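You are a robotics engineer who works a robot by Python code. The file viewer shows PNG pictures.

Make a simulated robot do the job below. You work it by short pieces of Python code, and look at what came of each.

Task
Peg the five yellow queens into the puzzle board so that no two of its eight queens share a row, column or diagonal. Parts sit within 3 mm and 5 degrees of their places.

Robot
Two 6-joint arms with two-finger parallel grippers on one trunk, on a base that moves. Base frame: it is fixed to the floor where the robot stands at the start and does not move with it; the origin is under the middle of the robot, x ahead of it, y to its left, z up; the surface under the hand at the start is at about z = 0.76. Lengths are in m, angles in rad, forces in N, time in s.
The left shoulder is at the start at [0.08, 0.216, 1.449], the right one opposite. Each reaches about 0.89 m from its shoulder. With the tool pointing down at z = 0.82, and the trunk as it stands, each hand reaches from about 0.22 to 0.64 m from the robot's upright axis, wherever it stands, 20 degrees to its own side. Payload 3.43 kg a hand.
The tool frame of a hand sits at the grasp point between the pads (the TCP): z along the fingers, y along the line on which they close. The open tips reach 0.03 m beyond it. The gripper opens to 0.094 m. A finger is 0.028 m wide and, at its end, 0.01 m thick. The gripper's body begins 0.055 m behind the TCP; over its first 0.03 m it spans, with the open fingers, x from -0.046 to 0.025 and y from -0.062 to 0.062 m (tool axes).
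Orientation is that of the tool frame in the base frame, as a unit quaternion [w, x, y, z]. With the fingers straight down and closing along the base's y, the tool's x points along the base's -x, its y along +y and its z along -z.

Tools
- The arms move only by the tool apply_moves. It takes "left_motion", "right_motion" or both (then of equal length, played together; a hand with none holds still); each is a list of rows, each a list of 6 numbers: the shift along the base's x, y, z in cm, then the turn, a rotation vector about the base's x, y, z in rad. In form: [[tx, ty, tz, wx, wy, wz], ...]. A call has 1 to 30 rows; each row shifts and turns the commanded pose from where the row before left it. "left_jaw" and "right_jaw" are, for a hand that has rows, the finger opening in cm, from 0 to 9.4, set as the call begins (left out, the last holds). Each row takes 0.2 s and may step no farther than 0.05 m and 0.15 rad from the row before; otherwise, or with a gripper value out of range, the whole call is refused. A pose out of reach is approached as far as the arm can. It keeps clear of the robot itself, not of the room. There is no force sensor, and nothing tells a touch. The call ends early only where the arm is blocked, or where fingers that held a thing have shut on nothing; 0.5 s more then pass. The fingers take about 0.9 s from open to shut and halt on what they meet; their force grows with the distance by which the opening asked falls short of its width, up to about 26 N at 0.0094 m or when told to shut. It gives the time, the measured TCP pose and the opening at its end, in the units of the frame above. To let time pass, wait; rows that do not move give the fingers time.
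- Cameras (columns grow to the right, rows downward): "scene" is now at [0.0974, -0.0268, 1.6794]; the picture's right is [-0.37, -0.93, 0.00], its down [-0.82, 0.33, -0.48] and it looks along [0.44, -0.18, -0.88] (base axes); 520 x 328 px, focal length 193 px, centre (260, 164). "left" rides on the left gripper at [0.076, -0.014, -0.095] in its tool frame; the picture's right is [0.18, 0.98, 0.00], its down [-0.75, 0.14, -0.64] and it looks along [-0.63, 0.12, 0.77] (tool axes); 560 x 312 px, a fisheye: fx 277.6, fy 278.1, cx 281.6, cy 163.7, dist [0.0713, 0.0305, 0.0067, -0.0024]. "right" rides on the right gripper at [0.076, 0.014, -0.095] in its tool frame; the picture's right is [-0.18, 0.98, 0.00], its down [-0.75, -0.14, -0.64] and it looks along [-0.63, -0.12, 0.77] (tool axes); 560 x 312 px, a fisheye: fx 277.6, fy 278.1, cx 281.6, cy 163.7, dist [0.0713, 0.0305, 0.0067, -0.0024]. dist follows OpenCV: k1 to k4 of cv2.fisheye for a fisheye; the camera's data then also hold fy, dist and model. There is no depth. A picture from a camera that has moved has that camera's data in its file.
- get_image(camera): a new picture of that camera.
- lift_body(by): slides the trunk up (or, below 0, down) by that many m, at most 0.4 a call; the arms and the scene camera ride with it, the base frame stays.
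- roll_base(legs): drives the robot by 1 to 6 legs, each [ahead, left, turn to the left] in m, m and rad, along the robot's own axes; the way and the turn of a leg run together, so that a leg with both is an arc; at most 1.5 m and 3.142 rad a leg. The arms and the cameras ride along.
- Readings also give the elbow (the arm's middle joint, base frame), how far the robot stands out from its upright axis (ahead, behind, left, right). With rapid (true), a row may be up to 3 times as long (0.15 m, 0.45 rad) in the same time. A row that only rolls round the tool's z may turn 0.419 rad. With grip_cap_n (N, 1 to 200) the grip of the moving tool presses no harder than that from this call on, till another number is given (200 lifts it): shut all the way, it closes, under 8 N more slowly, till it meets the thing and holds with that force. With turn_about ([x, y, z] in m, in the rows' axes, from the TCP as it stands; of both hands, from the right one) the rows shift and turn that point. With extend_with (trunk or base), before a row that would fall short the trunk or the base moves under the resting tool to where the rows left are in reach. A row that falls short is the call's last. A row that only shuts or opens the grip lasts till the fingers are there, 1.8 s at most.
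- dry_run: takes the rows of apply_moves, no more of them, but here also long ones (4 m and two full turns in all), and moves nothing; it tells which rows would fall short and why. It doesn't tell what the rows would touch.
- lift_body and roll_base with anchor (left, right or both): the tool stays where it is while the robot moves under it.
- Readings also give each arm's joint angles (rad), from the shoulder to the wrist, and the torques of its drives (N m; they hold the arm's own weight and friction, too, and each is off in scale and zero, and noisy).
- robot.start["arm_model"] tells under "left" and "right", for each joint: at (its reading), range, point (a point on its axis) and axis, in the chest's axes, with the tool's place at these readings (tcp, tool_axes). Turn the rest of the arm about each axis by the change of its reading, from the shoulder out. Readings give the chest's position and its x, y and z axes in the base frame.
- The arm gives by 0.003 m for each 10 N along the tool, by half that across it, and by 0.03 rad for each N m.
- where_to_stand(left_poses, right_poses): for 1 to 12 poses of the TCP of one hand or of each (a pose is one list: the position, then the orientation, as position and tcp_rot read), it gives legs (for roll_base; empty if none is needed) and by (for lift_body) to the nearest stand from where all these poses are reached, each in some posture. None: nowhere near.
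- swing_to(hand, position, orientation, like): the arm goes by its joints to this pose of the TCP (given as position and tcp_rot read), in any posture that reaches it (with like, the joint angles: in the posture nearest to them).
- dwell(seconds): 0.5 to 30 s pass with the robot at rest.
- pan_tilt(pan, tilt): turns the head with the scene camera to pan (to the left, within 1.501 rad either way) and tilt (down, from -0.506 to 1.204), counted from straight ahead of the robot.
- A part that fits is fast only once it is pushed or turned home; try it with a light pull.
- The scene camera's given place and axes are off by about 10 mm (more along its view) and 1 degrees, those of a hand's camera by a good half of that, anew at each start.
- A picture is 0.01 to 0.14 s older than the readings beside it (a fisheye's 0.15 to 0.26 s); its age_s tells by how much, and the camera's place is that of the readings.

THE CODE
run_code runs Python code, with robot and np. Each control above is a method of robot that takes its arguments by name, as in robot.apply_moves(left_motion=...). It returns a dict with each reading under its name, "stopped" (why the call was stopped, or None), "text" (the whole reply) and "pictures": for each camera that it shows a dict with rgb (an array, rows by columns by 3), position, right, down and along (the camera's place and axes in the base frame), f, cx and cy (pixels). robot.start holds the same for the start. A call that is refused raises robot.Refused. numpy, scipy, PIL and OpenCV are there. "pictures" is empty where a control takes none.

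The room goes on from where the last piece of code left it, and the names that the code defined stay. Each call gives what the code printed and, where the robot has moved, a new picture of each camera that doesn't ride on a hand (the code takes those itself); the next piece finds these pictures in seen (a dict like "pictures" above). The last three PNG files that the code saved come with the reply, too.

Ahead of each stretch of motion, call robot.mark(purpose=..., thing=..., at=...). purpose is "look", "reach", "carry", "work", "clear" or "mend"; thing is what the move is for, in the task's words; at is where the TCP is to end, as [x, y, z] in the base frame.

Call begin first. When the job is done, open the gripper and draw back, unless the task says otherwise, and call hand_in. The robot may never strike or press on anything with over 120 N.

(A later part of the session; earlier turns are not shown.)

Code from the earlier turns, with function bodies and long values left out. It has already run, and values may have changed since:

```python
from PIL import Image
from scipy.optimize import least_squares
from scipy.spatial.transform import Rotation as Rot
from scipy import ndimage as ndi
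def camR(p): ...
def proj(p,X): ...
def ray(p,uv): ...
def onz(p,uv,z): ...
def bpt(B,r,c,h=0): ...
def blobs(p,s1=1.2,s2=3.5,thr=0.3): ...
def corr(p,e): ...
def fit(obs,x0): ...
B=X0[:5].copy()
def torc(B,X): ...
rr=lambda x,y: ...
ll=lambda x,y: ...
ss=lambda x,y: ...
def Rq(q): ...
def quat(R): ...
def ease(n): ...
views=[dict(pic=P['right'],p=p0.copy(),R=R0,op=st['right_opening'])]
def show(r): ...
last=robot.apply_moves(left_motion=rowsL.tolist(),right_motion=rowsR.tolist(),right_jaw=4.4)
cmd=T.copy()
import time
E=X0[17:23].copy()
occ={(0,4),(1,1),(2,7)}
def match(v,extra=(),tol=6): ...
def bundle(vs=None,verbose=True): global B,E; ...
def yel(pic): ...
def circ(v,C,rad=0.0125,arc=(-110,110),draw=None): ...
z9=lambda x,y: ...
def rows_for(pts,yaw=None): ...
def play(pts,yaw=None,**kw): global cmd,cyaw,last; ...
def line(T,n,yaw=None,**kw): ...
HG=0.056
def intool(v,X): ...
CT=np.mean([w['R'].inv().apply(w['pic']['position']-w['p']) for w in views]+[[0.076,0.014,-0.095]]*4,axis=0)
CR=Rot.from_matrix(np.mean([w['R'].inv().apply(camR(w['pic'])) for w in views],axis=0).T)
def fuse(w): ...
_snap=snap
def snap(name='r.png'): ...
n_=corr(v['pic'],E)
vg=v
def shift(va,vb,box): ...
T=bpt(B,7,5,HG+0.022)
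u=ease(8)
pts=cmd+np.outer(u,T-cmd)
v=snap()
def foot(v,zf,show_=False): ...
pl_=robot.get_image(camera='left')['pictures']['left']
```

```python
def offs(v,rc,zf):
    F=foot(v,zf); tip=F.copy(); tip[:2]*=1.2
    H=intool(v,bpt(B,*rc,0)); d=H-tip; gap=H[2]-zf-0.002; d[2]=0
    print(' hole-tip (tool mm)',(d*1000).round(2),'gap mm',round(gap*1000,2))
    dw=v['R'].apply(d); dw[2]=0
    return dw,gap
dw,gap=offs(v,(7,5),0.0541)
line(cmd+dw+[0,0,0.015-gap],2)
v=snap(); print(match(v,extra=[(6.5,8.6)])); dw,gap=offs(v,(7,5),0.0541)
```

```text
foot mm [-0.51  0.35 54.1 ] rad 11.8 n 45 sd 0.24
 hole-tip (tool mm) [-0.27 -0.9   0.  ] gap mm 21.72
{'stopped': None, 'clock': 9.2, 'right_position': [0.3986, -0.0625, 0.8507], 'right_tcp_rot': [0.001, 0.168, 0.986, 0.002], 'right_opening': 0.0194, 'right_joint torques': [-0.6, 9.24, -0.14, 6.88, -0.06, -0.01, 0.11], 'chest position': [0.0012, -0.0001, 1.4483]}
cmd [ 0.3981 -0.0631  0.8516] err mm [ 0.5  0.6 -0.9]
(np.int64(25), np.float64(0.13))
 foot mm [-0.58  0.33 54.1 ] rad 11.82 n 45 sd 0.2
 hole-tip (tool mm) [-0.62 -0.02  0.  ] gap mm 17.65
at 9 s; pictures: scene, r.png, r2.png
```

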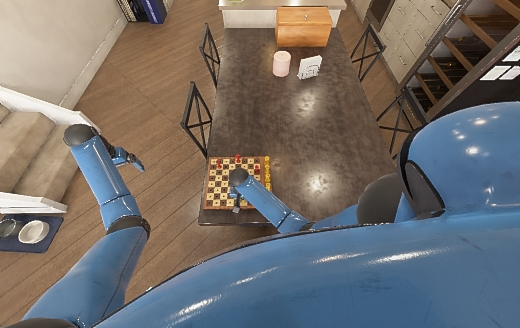

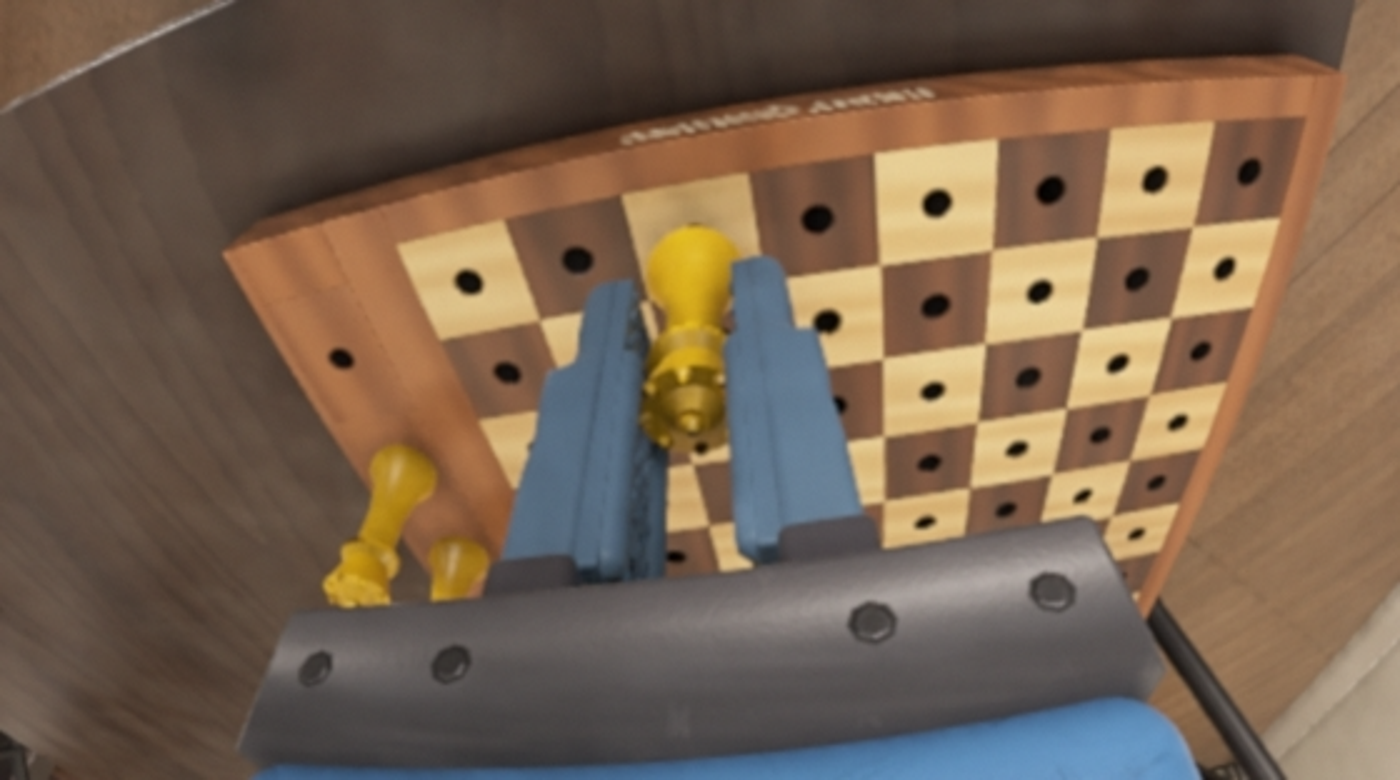

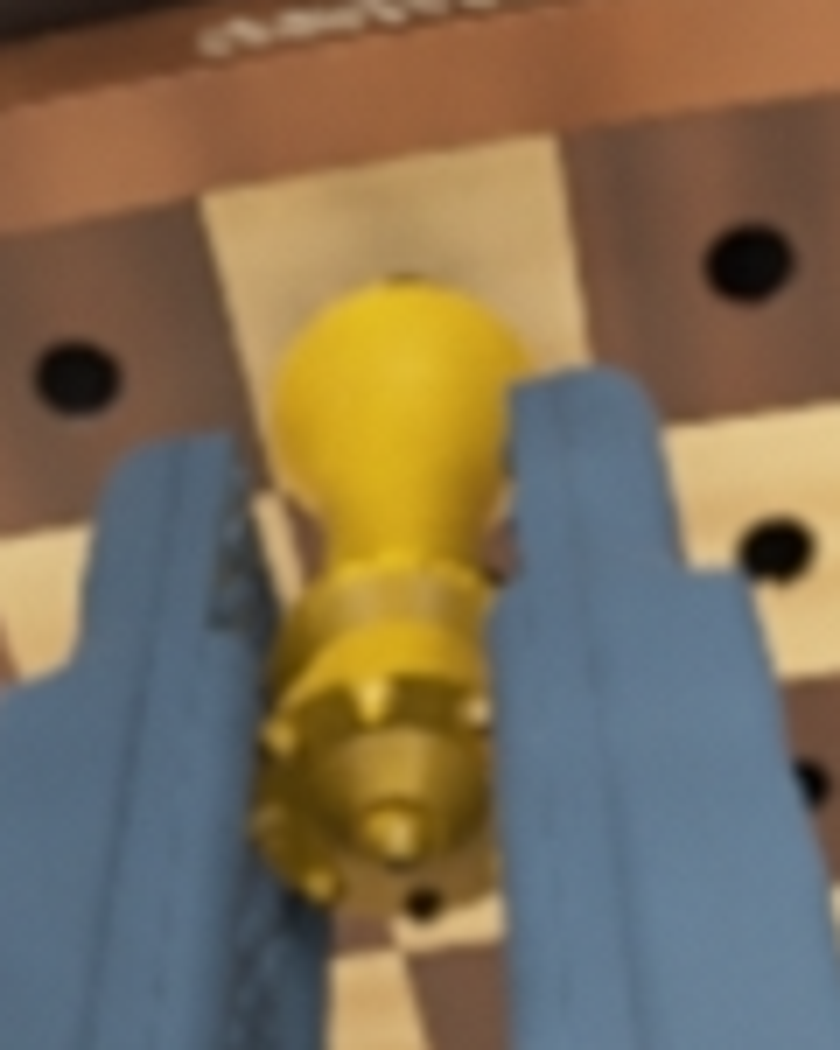

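```python
print(v['pic']['age_s'])
v=snap(); print(match(v,extra=[(6.5,8.6)])); dw,gap=offs(v,(7,5),0.0541); print(v['pic']['age_s'],v['p'],views[-2]['p'])
```

```text
0.253
(np.int64(25), np.float64(0.132))
 foot mm [-0.58  0.36 54.1 ] rad 11.82 n 45 sd 0.21
 hole-tip (tool mm) [-0.62 -0.05  0.  ] gap mm 17.66
0.253 [ 0.39838655 -0.06195599  0.8508517 ] [ 0.39838655 -0.06195599  0.8508517 ]
at 9 s; pictures: r.png, r2.png
```

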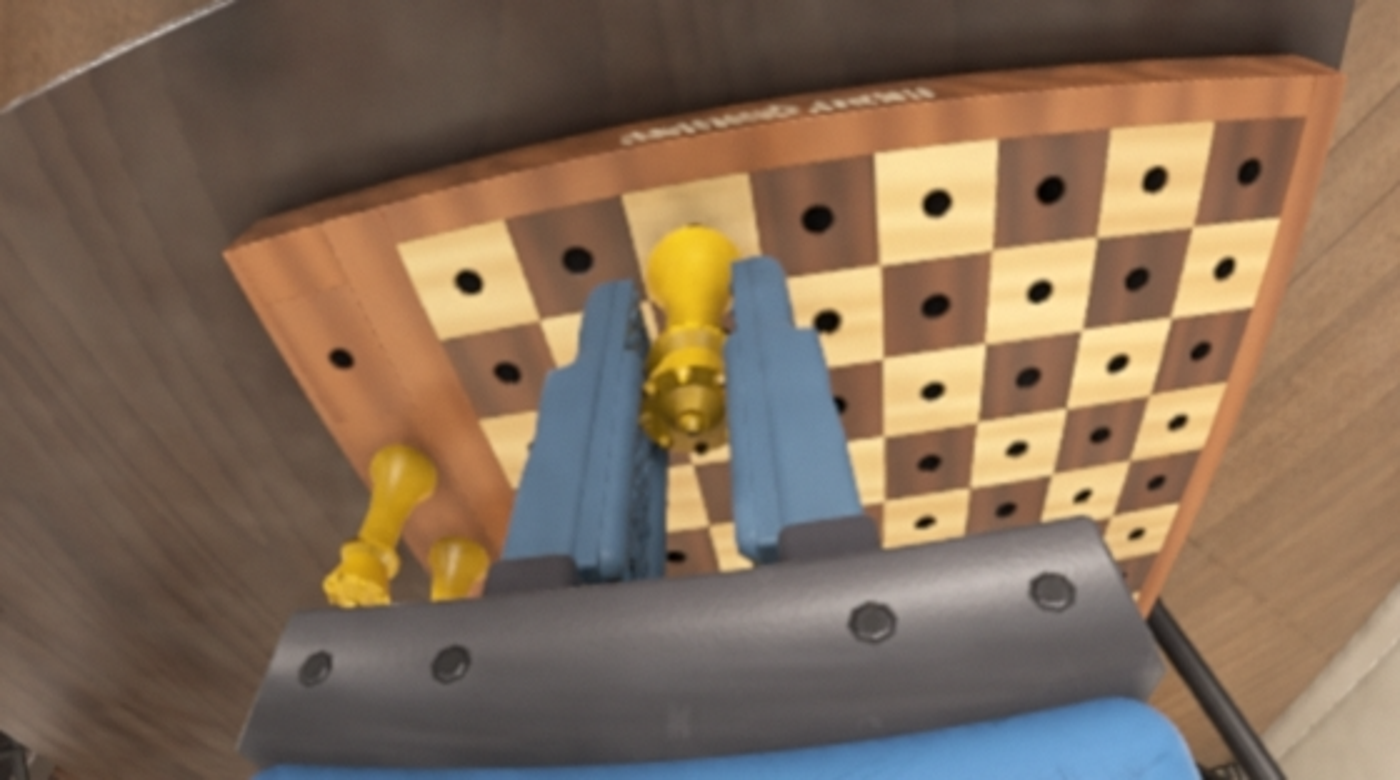

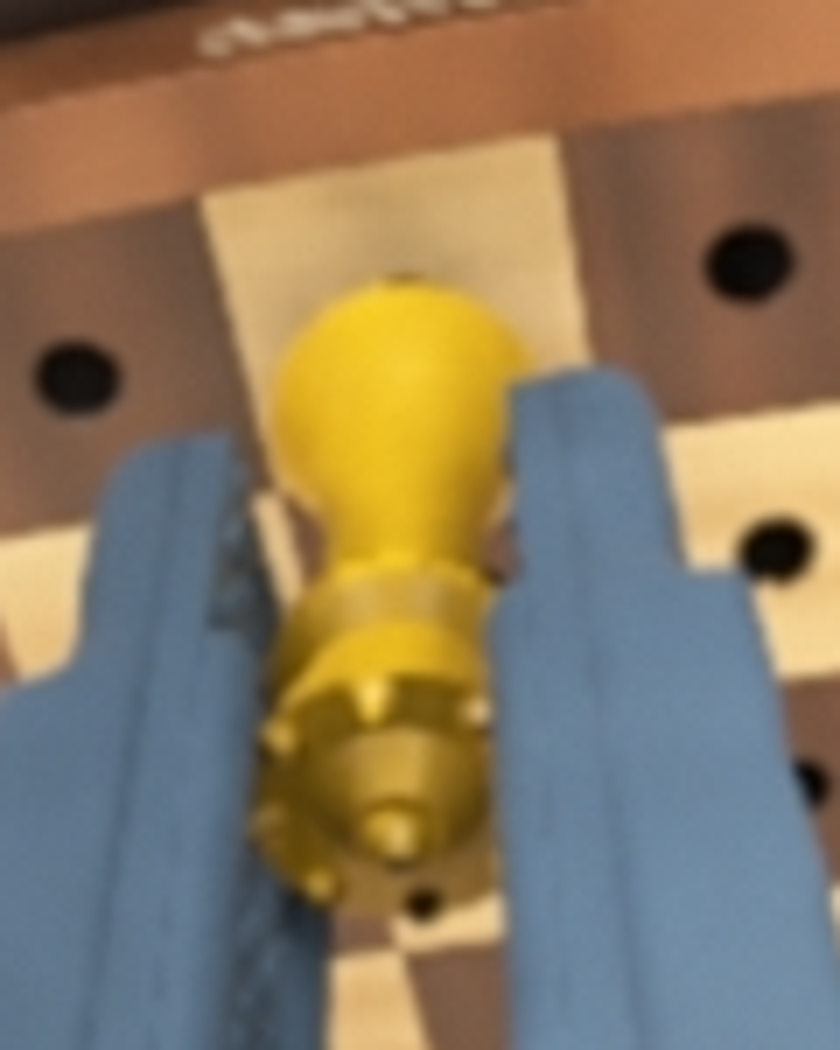

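```python
for w in views[5:]: w.pop('rc',None)
def snap(name='r.png',wait=True):
    global last
    if wait: last=robot.dwell(seconds=0.5)
    w=_snap(name); fuse(w); w['cmd']=cmd.copy()
    Image.fromarray(w['pic']['rgb']).crop((220,50,340,200)).resize((600,750),Image.BICUBIC).save('r2.png')
    return w
rail=[(6.5,8.6)]
v=snap(); show(last); print(match(v,extra=rail)); bundle(); 
zf=intool(vg,bpt(B,6.5,8.6,0.002))[2]; print(zf,intool(vg,bpt(B,6.5,8.6,0.002))); foot(vg,zf)
dw,gap=offs(v,(7,5),zf)
```

```text
{'stopped': None, 'clock': 9.7, 'right_position': [0.3986, -0.0624, 0.8509], 'right_tcp_rot': [0.001, 0.168, 0.986, 0.002], 'right_opening': 0.0194, 'right_joint torques': [-0.17, 8.65, -0.1, 7.05, -0.02, -0.08, 0.06], 'chest position': [0.0013, 0.0, 1.4483]}
(np.int64(25), np.float64(0.116))
B [ 0.52438 -0.05408  0.78032 -0.34141  0.03302] sd [0.00063 0.00054 0.00121 0.0023  0.00007]
E [ 0.0001 -0.0028 -0.0044 -0.0037  0.0133  0.0049] sd [0.0003 0.0007 0.0011 0.0011 0.0018 0.0019] [0.0133 0.03  ] cost 70.9 297
[[-0.22 -0.08 -0.13 -0.88 -0.49  1.33]
 [ 0.59 -0.03  0.12 -1.11  1.57  0.08]
 [-0.    0.29  0.04  0.58  0.19  0.89]
 [-0.33 -0.25 -0.11  1.29 -0.12 -1.16]]
0.05416861221347871 [-0.00005003 -0.00003249  0.05416861]
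 foot mm [-0.07  0.14 54.17] rad 11.96 n 45 sd 0.16
 foot mm [-0.63  0.32 54.17] rad 11.83 n 45 sd 0.19
 hole-tip (tool mm) [-0.29 -0.23  0.  ] gap mm 14.38
at 10 s; pictures: scene, r.png, r2.png
```

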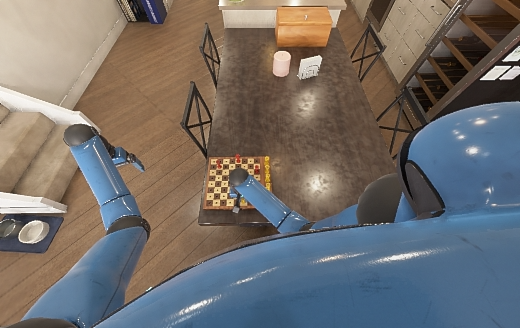

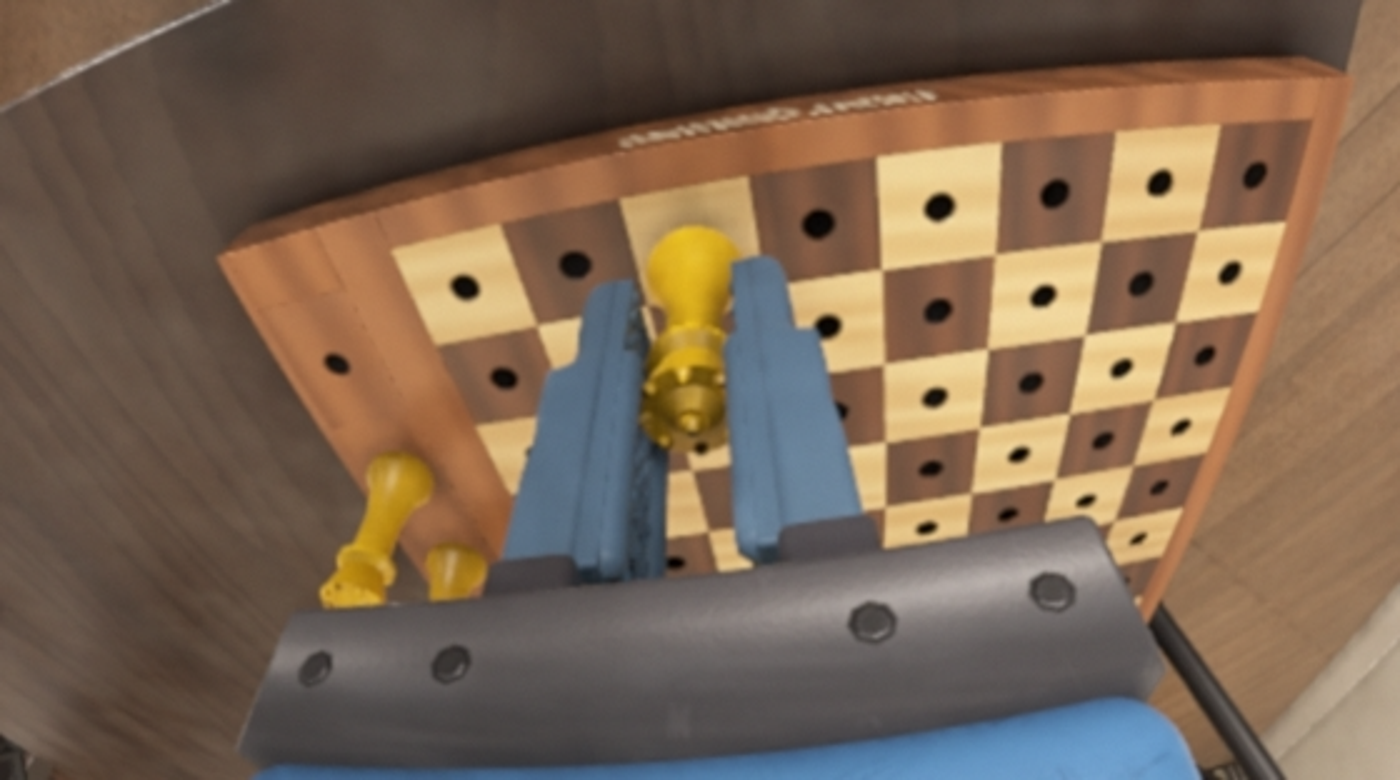

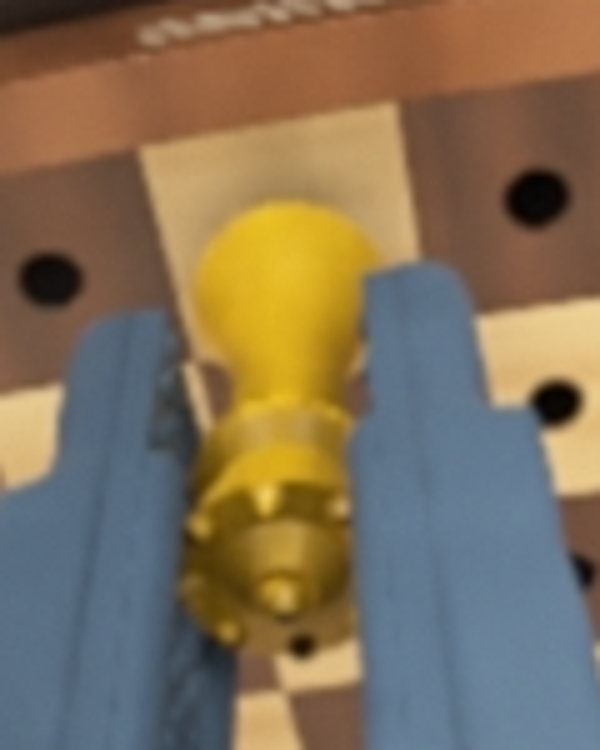

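```python
line(cmd+dw*0.7+[0,0,0.005-gap],4)
v=snap(); show(last); print(match(v,extra=rail)); dw,gap=offs(v,(7,5),zf)
```

```text
{'stopped': None, 'clock': 10.7, 'right_position': [0.3982, -0.0643, 0.8427], 'right_tcp_rot': [0.001, 0.168, 0.986, 0.002], 'right_opening': 0.0194, 'right_joint torques': [-0.77, 9.1, -0.1, 6.82, -0.04, 0.02, 0.1], 'chest position': [0.0013, -0.0001, 1.4483]}
cmd [ 0.3983 -0.0634  0.8422] err mm [-0.1 -0.9  0.5]
{'stopped': None, 'clock': 11.2, 'right_position': [0.3981, -0.0641, 0.8427], 'right_tcp_rot': [0.001, 0.168, 0.986, 0.002], 'right_opening': 0.0194, 'right_joint torques': [-0.19, 8.82, -0.12, 7.11, 0.01, -0.07, 0.06], 'chest position': [0.0013, 0.0, 1.4483]}
(np.int64(22), np.float64(0.115))
 foot mm [-0.57  0.35 54.17] rad 11.85 n 45 sd 0.19
 hole-tip (tool mm) [0.09 0.37 0.  ] gap mm 5.44
at 11 s; pictures: scene, r.png, r2.png
```

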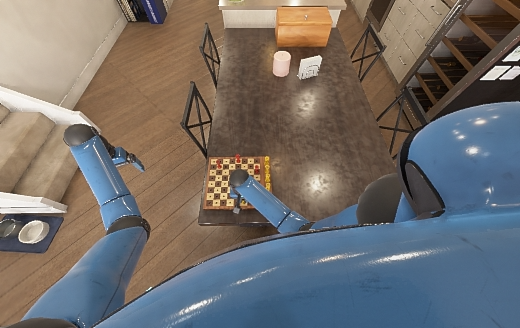

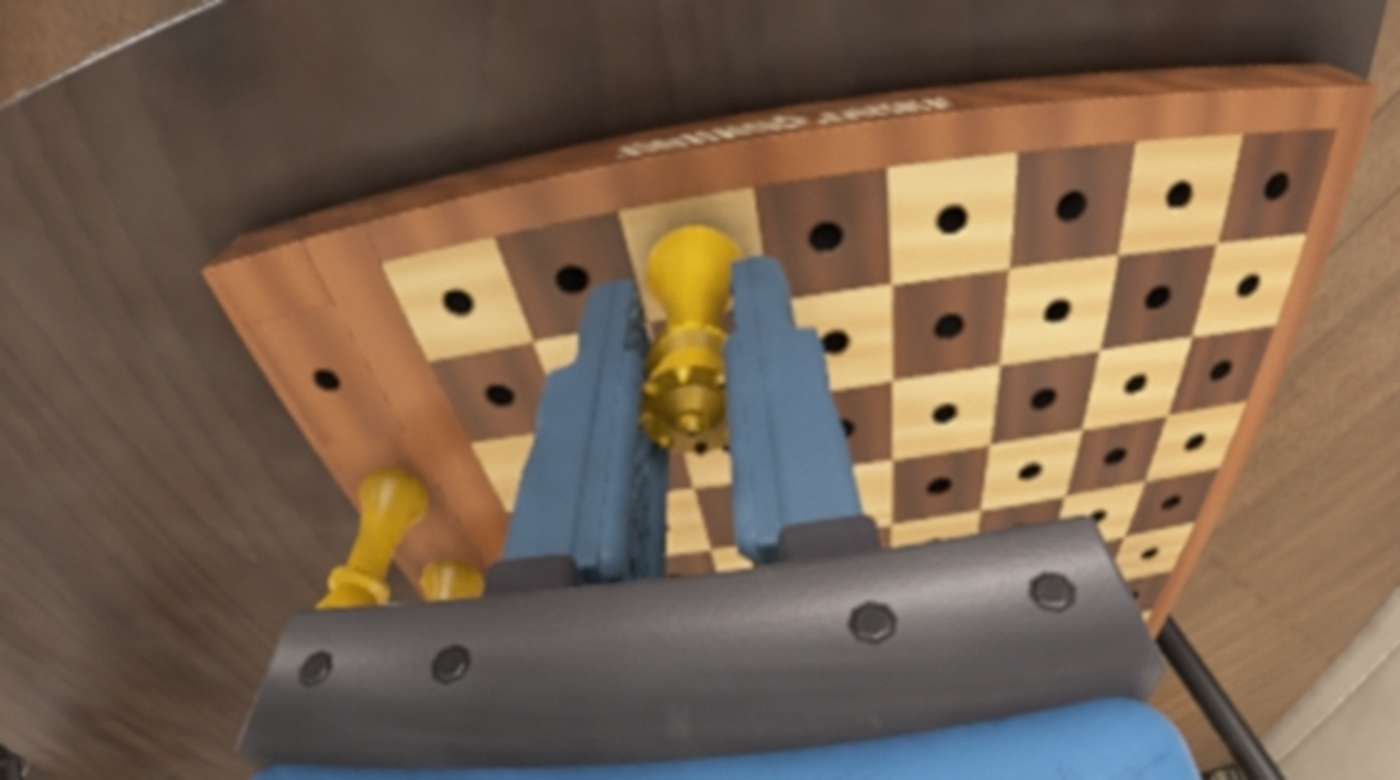

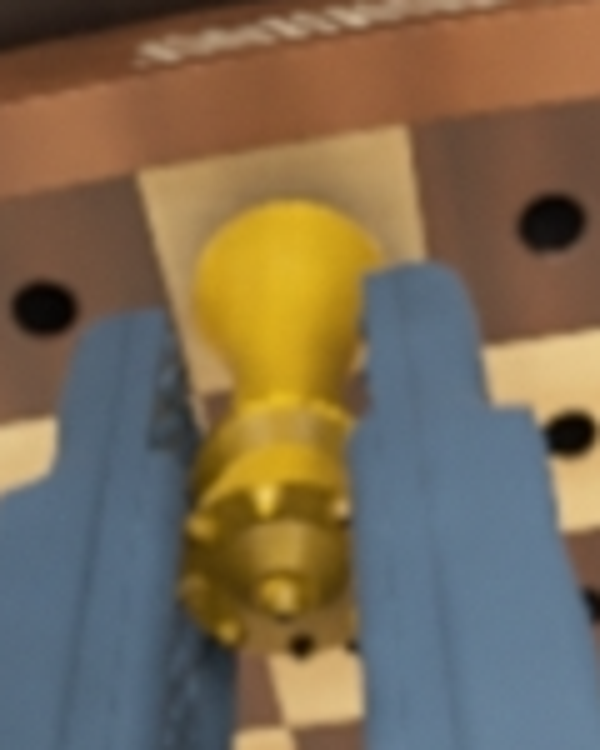

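```python
robot.mark(purpose='work',thing='first yellow queen',at=bpt(B,7,5,HG).tolist())
line(cmd+dw*0.5+[0,0,-0.0025-gap],3)
v=snap(); show(last); print(match(v,extra=rail)); dw,gap=offs(v,(7,5),zf); v.pop('rc');
```

```text
{'stopped': None, 'clock': 12.0, 'right_position': [0.3986, -0.0633, 0.8368], 'right_tcp_rot': [0.0, 0.168, 0.986, 0.001], 'right_opening': 0.0194, 'right_joint torques': [-0.51, 6.44, -0.07, 4.3, 0.08, 0.17, 0.1], 'chest position': [-0.0004, -0.0001, 1.4485]}
cmd [ 0.3983 -0.0632  0.8343] err mm [ 0.3 -0.1  2.5]
{'stopped': None, 'clock': 12.5, 'right_position': [0.3988, -0.0632, 0.8368], 'right_tcp_rot': [0.0, 0.168, 0.986, 0.001], 'right_opening': 0.0194, 'right_joint torques': [-0.51, 6.2, -0.13, 4.71, 0.06, 0.18, 0.09], 'chest position': [-0.0003, -0.0, 1.4483]}
(np.int64(22), np.float64(0.096))
 foot mm [-0.37  0.21 54.17] rad 11.92 n 46 sd 0.17
 hole-tip (tool mm) [0.61 0.46 0.  ] gap mm -0.15
at 13 s; pictures: scene, r.png, r2.png
```

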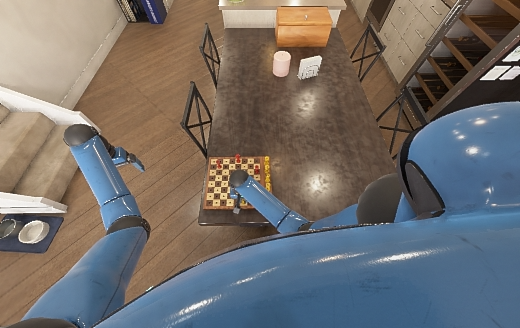

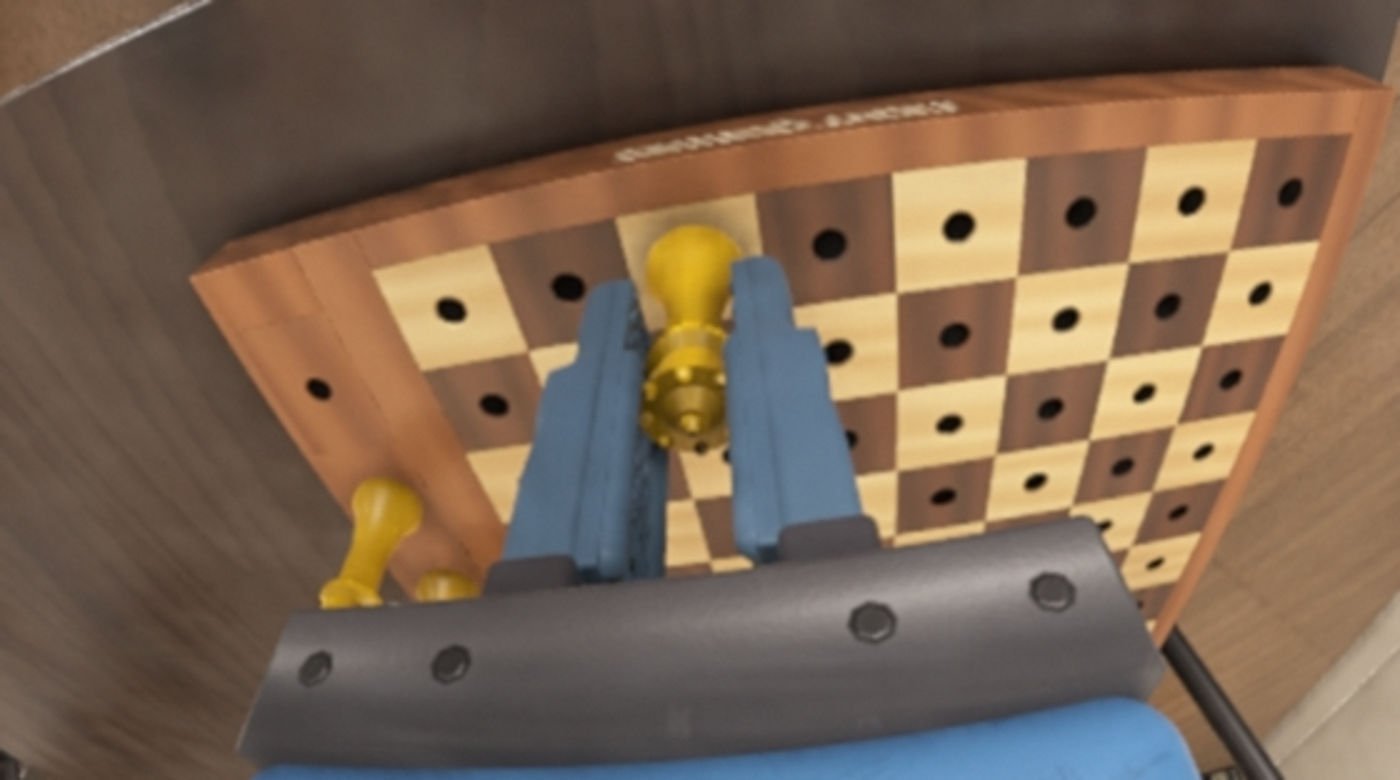

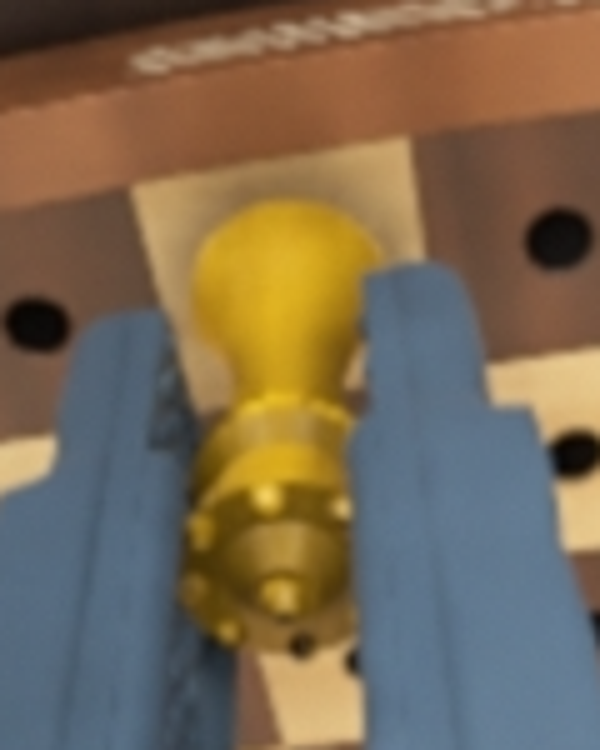

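```python
sm=lambda t:(lambda t:t*t*(3-2*t))(np.clip(t,0,1))
def arch(T,top,up,down,nu,nx,nd,start=None):
    """rise straight by `up`, cross at height `top`, come straight down the last `down`"""
    S=cmd if start is None else start; T=np.array(T); tt=np.linspace(0,1,201)
    a=nu*tt[np.argmax(sm(tt)*(top-S[2])>=up)]
    b=nd*tt[np.argmax((1-sm(tt))*(top-T[2])<=down)]
    n=int(np.ceil(max(a+nx-b,nu)+nd)); t2=n-nd; t=np.arange(n+1.)
    pts=S+np.outer(sm((t-a)/(t2+b-a)),T-S)
    pts[:,2]=S[2]+(top-S[2])*sm(t/nu)-(top-T[2])*sm((t-t2)/nd)
    return pts
def release(name,jaw=4.0):
    robot.mark(purpose='clear',thing=name,at=(cmd+[0,0,0.06]).tolist())
    play([cmd,cmd],right_jaw=jaw); assert last['right_opening']>0.03
def reach(r,name,bias=np.zeros(3)):
    T=bpt(B,r,8.6,HG)+bias
    robot.mark(purpose='reach',thing=name,at=T.tolist())
    pts=arch(T,B[2]+0.122,0.045,0.045,4,5,5)
    play(np.r_[pts,[T]])
    w=snap(wait=False); print(match(w,extra=rail)); w.pop('rc')
    print('head',(intool(w,bpt(B,r,8.6,0.054))*1000).round(2)); return w
occ.add((7,5))
release('first yellow queen')
v=reach(5,'second yellow queen')
```

```text
{'stopped': None, 'clock': 13.3, 'right_position': [0.399, -0.0626, 0.8341], 'right_tcp_rot': [0.0, 0.169, 0.986, 0.0], 'right_opening': 0.0402, 'right_joint torques': [-0.05, 8.31, -0.1, 7.26, 0.06, 0.03, 0.03], 'chest position': [0.0008, -0.0, 1.4495]}
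cmd [ 0.3983 -0.0632  0.8343] err mm [ 0.7  0.6 -0.2]
{'stopped': None, 'clock': 15.9, 'right_position': [0.4205, -0.1975, 0.835], 'right_tcp_rot': [0.0, 0.169, 0.986, 0.0], 'right_opening': 0.0402, 'right_joint torques': [-0.23, 8.54, -0.06, 7.05, -0.03, 0.01, 0.07], 'chest position': [0.0005, -0.0002, 1.4496]}
cmd [ 0.4213 -0.1962  0.8363] err mm [-0.8 -1.3 -1.3]
(np.int64(27), np.float64(0.117))
head [0.82 0.09 5.43]
at 16 s; pictures: scene, r.png, r2.png
```

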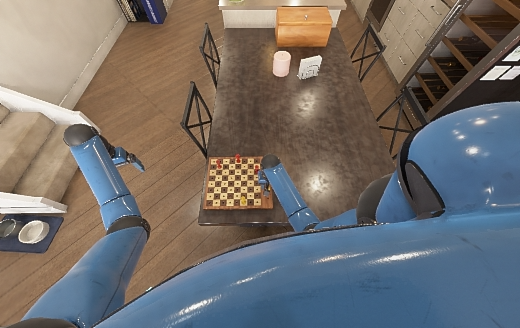

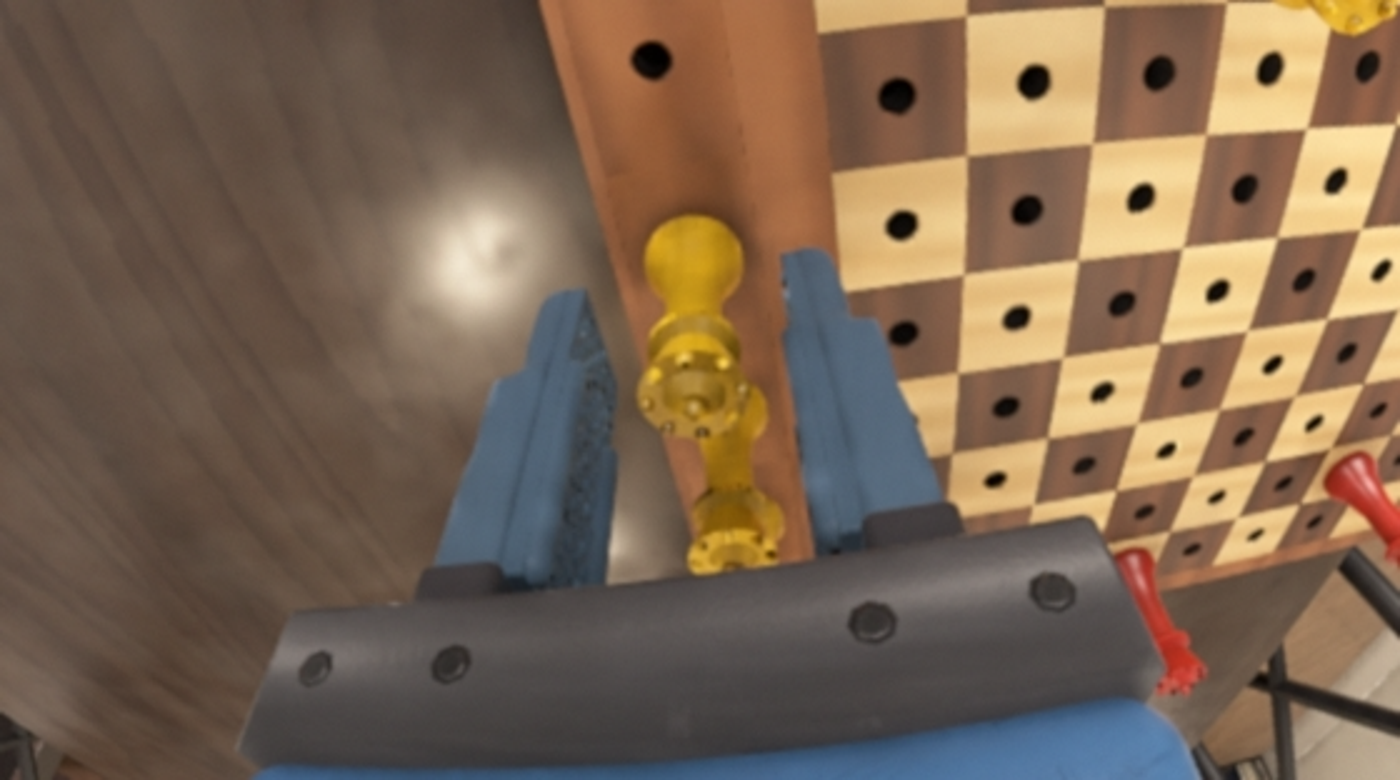

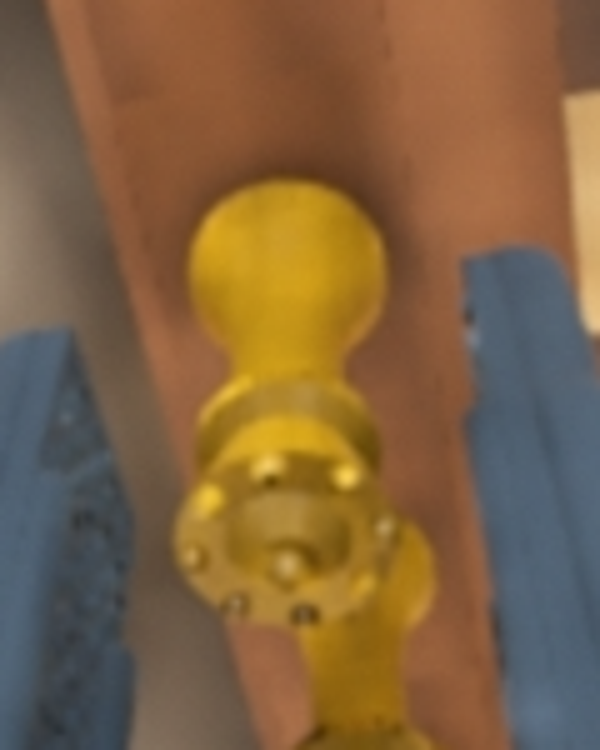

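```python
def grip(r):
    global vg,zf
    play([cmd,cmd],right_jaw=0)
    vg=snap('g.png',wait=False); print(match(vg,extra=rail)); bundle(verbose=False)
    f=intool(vg,bpt(B,r,8.6,0.002)); zf=f[2]; print('rail axis',(f*1000).round(2)); foot(vg,zf)
    assert 0.017<last['right_opening']<0.023
def carry(r,rc,name,lift,nx,nu=5,nd=4):
    global dw,gap,zf
    hg=zf+0.002
    robot.mark(purpose='carry',thing=name,at=bpt(B,*rc,hg).tolist())
    T=bpt(B,*rc,hg+0.019)
    pts=arch(T,B[2]+hg+lift,0.028 if lift<0.07 else 0.06,0.008 if lift<0.07 else 0.04,nu,nx,nd)
    d=robot.dry_run(right_motion=rows_for(pts).tolist())['text']; assert 'every row' in d,d
    play(pts); rail.append((r,8.6))
    w=snap(); print(match(w,extra=rail)); bundle(); zf=intool(vg,bpt(B,r,8.6,0.002))[2]
    dw,gap=offs(w,rc,zf); return w
grip(5)
v=carry(5,(6,2),'second yellow queen',0.045,9)
```

```text
{'stopped': None, 'clock': 16.6, 'right_position': [0.4224, -0.1963, 0.8355], 'right_tcp_rot': [0.0, 0.169, 0.986, 0.0], 'right_opening': 0.0194, 'right_joint torques': [-0.24, 8.46, -0.06, 6.92, -0.03, -0.05, 0.07], 'chest position': [0.0005, -0.0002, 1.4496]}
cmd [ 0.4213 -0.1962  0.8363] err mm [ 1.1 -0.1 -0.8]
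(np.int64(28), np.float64(0.124))
rail axis [ 1.27  0.2  53.16]
 foot mm [ 1.19  0.19 53.16] rad 11.97 n 47 sd 0.16
{'stopped': None, 'clock': 19.8, 'right_position': [0.4636, 0.0206, 0.8558], 'right_tcp_rot': [0.0, 0.169, 0.986, 0.0], 'right_opening': 0.0192, 'right_joint torques': [-0.28, 13.57, -0.08, 7.23, -0.02, 0.0, 0.06], 'chest position': [0.0005, -0.0001, 1.4496]}
cmd [0.4629 0.02   0.8548] err mm [0.7 0.6 1. ]
(np.int64(28), np.float64(0.103))
B [ 0.52433 -0.05442  0.78063 -0.3433   0.03298] sd [0.0005  0.00039 0.00116 0.00155 0.00005]
E [ 0.0003 -0.0027 -0.0044 -0.0032  0.0123  0.0056] sd [0.0003 0.0007 0.0011 0.0008 0.0013 0.0014] [0.0133 0.03  ] cost 100.8 471
[[-0.38 -0.09 -0.11  0.67 -0.32 -0.44]
 [ 0.41 -0.07  0.33  0.55 -1.23 -0.38]
 [ 0.01  0.44  0.11 -0.72  0.87 -0.92]
 [-0.25 -0.4  -0.06  1.67  0.76 -1.21]]
 foot mm [ 0.99  0.22 53.18] rad 11.7 n 46 sd 0.18
 hole-tip (tool mm) [-2.29 -0.7   0.  ] gap mm 19.57
at 20 s; pictures: scene, g.png, r.png, r2.png
```

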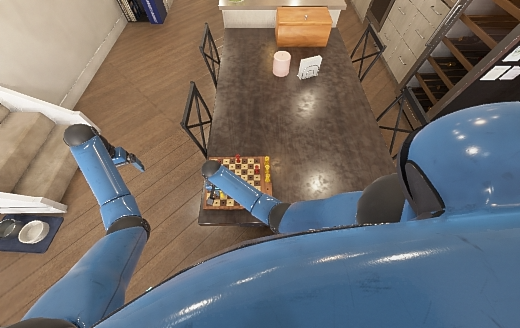

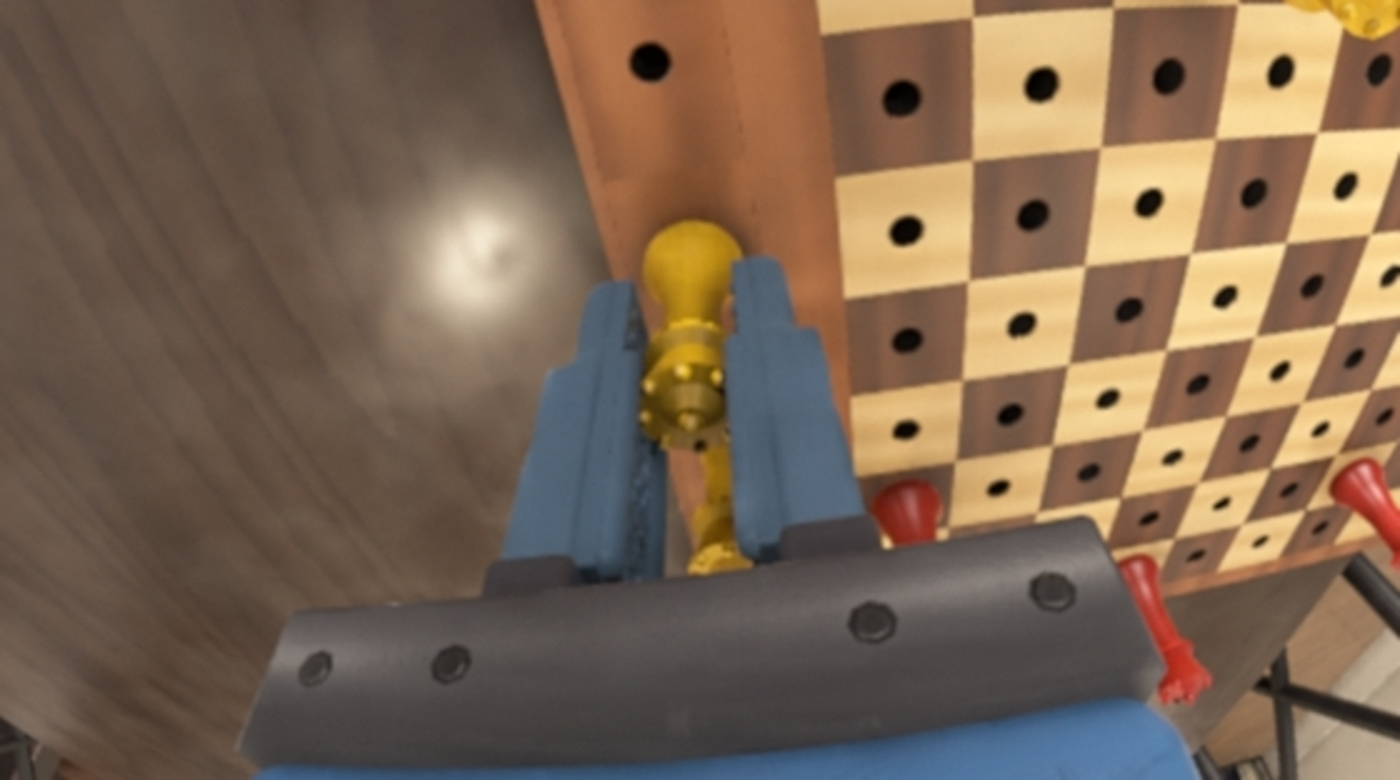

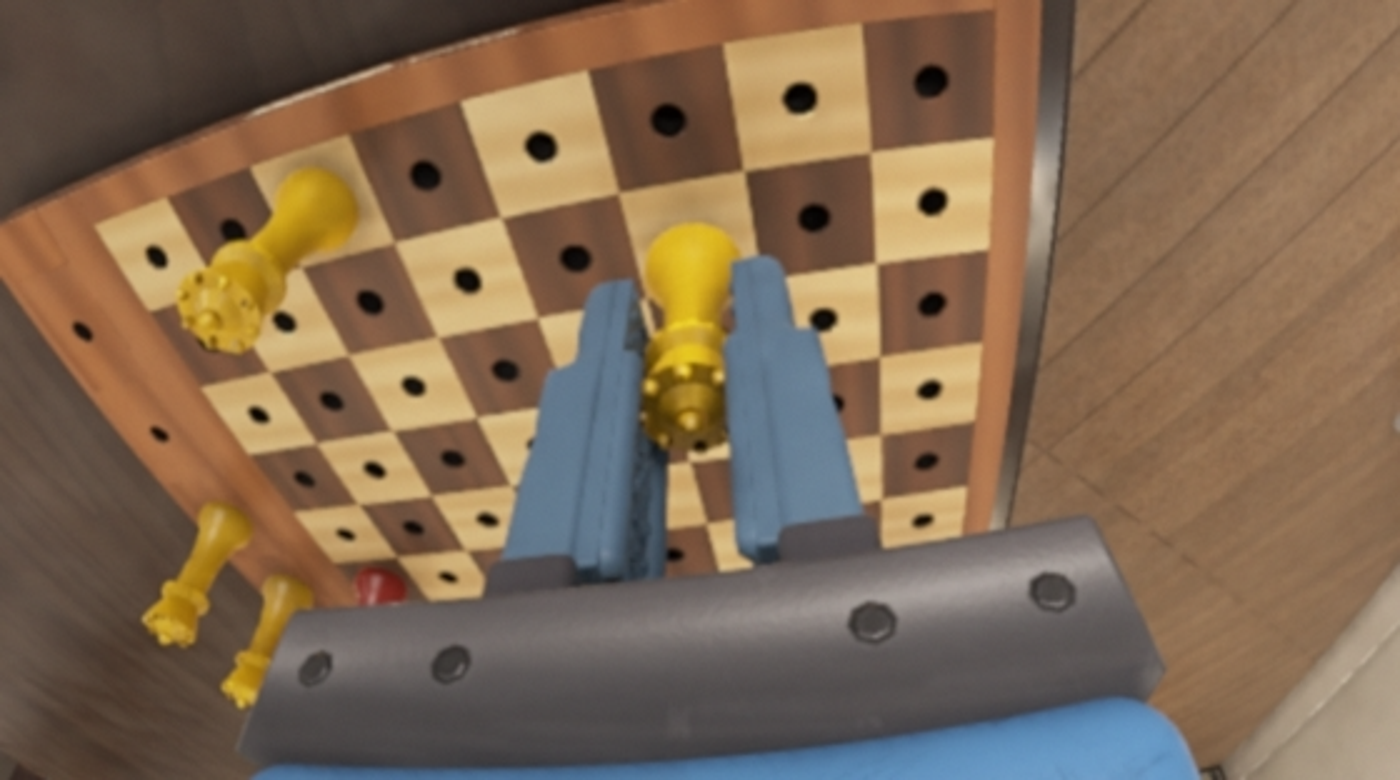

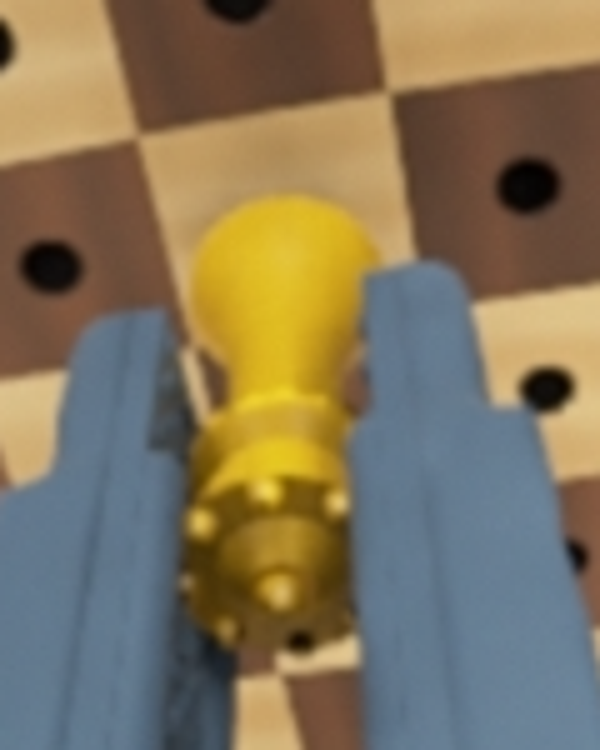

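```python
def offs(v,rc,zf):
    head=intool(vg,bpt(B,*rail[-1],0.054))
    F=foot(v,zf); tip=F+0.2*(F-head)
    H=intool(v,bpt(B,*rc,0)); d=H-tip; gap=H[2]-zf-0.002; d[2]=0
    print(' hole-tip (tool mm)',(d*1000).round(2),'gap mm',round(gap*1000,2))
    dw=v['R'].apply(d); dw[2]=0
    return dw,gap
def align(rc):
    global dw,gap
    u=np.array([0,0.6,1,1]); z=np.array([0,0.25,0.7,1])
    play(cmd+np.outer(u,dw)+np.outer(z,[0,0,0.0145-gap]))
    w=snap(); print(match(w,extra=rail)); dw,gap=offs(w,rc,zf); return w
dw,gap=offs(v,(6,2),zf)
v=align((6,2))
```

```text
foot mm [ 0.99  0.22 53.18] rad 11.7 n 46 sd 0.18
 hole-tip (tool mm) [-2.03 -0.68  0.  ] gap mm 19.57
{'stopped': None, 'clock': 21.2, 'right_position': [0.4633, 0.0199, 0.8491], 'right_tcp_rot': [-0.001, 0.169, 0.986, 0.0], 'right_opening': 0.0192, 'right_joint torques': [-0.09, 14.11, -0.15, 7.24, -0.01, 0.01, 0.04], 'chest position': [0.0005, -0.0001, 1.4496]}
cmd [0.4646 0.0186 0.8497] err mm [-1.3  1.3 -0.6]
(np.int64(28), np.float64(0.112))
 foot mm [ 0.93  0.25 53.18] rad 11.75 n 46 sd 0.17
 hole-tip (tool mm) [-0.21  0.32  0.  ] gap mm 13.55
at 22 s; pictures: scene, r.png, r2.png
```

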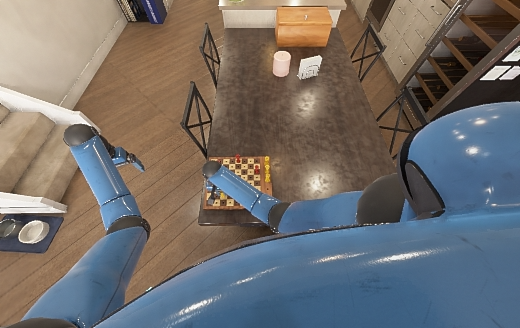

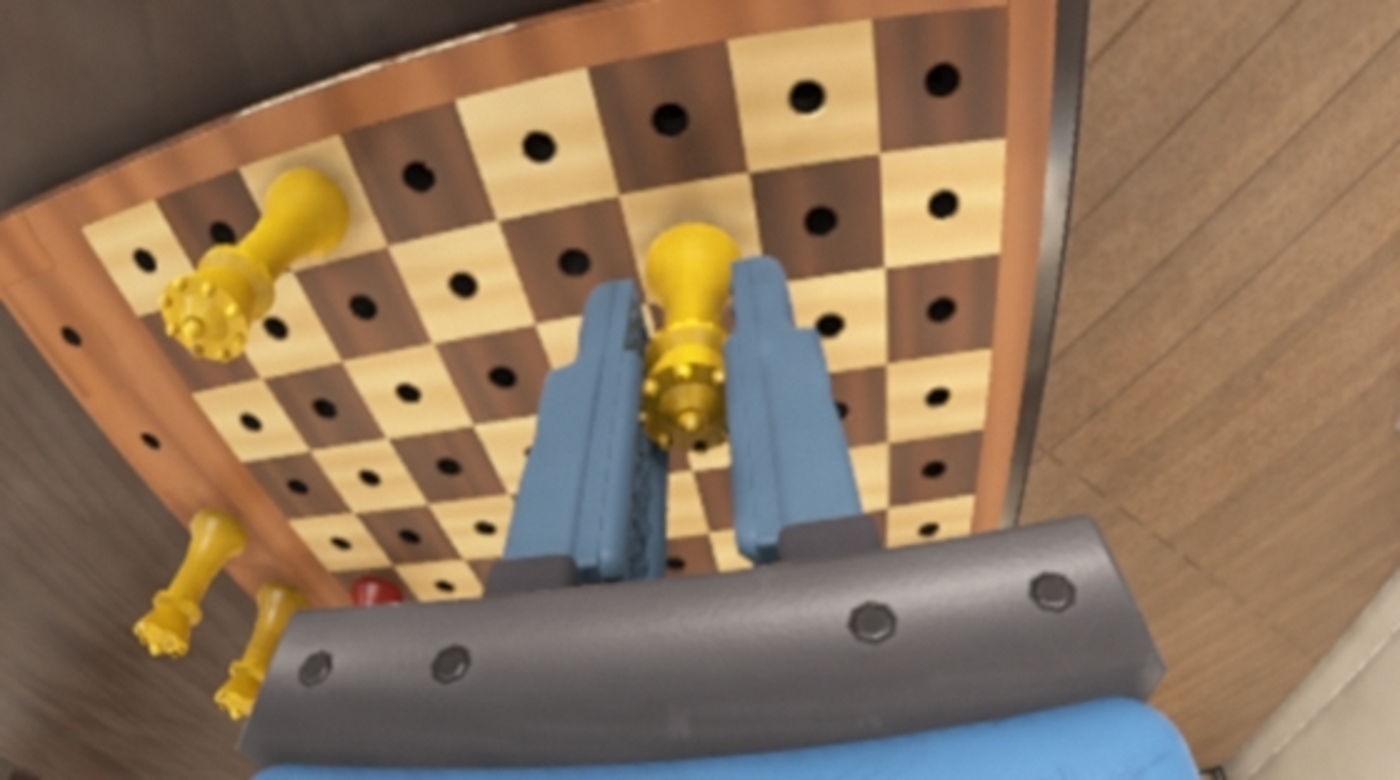

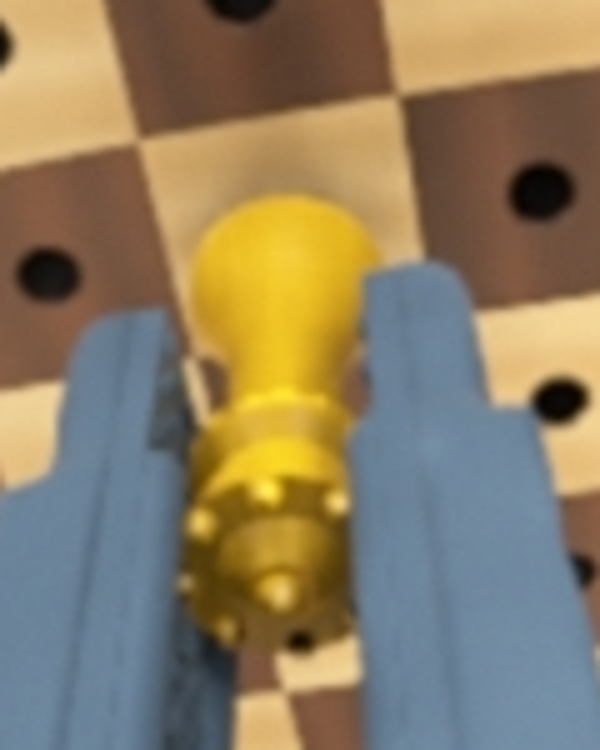

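```python
def press(rc,name):
    global dw,gap
    robot.mark(purpose='work',thing=name,at=(cmd+dw+[0,0,-gap]).tolist())
    u=np.array([0,0.7,0.7,0.7,0.7,0.7,0.7]); z=ease(6)
    play(cmd+np.outer(u,dw)+np.outer(z,[0,0,-0.0028-gap]))
    w=snap(); print(match(w,extra=rail)); dw,gap=offs(w,rc,zf); w.pop('rc'); occ.add(rc); return w
v=press((6,2),'second yellow queen')
```

```text
{'stopped': None, 'clock': 23.1, 'right_position': [0.4649, 0.0195, 0.8363], 'right_tcp_rot': [0.0, 0.169, 0.986, 0.0], 'right_opening': 0.0192, 'right_joint torques': [-0.27, 12.23, -0.16, 5.05, 0.02, 0.27, 0.06], 'chest position': [0.0004, -0.0007, 1.4489]}
cmd [0.4648 0.0188 0.8333] err mm [0.1 0.7 3. ]
(np.int64(25), np.float64(0.113))
 foot mm [ 1.25  0.15 53.18] rad 11.77 n 47 sd 0.18
 hole-tip (tool mm) [0.3  0.49 0.  ] gap mm -0.03
at 24 s; pictures: scene, r.png, r2.png
```

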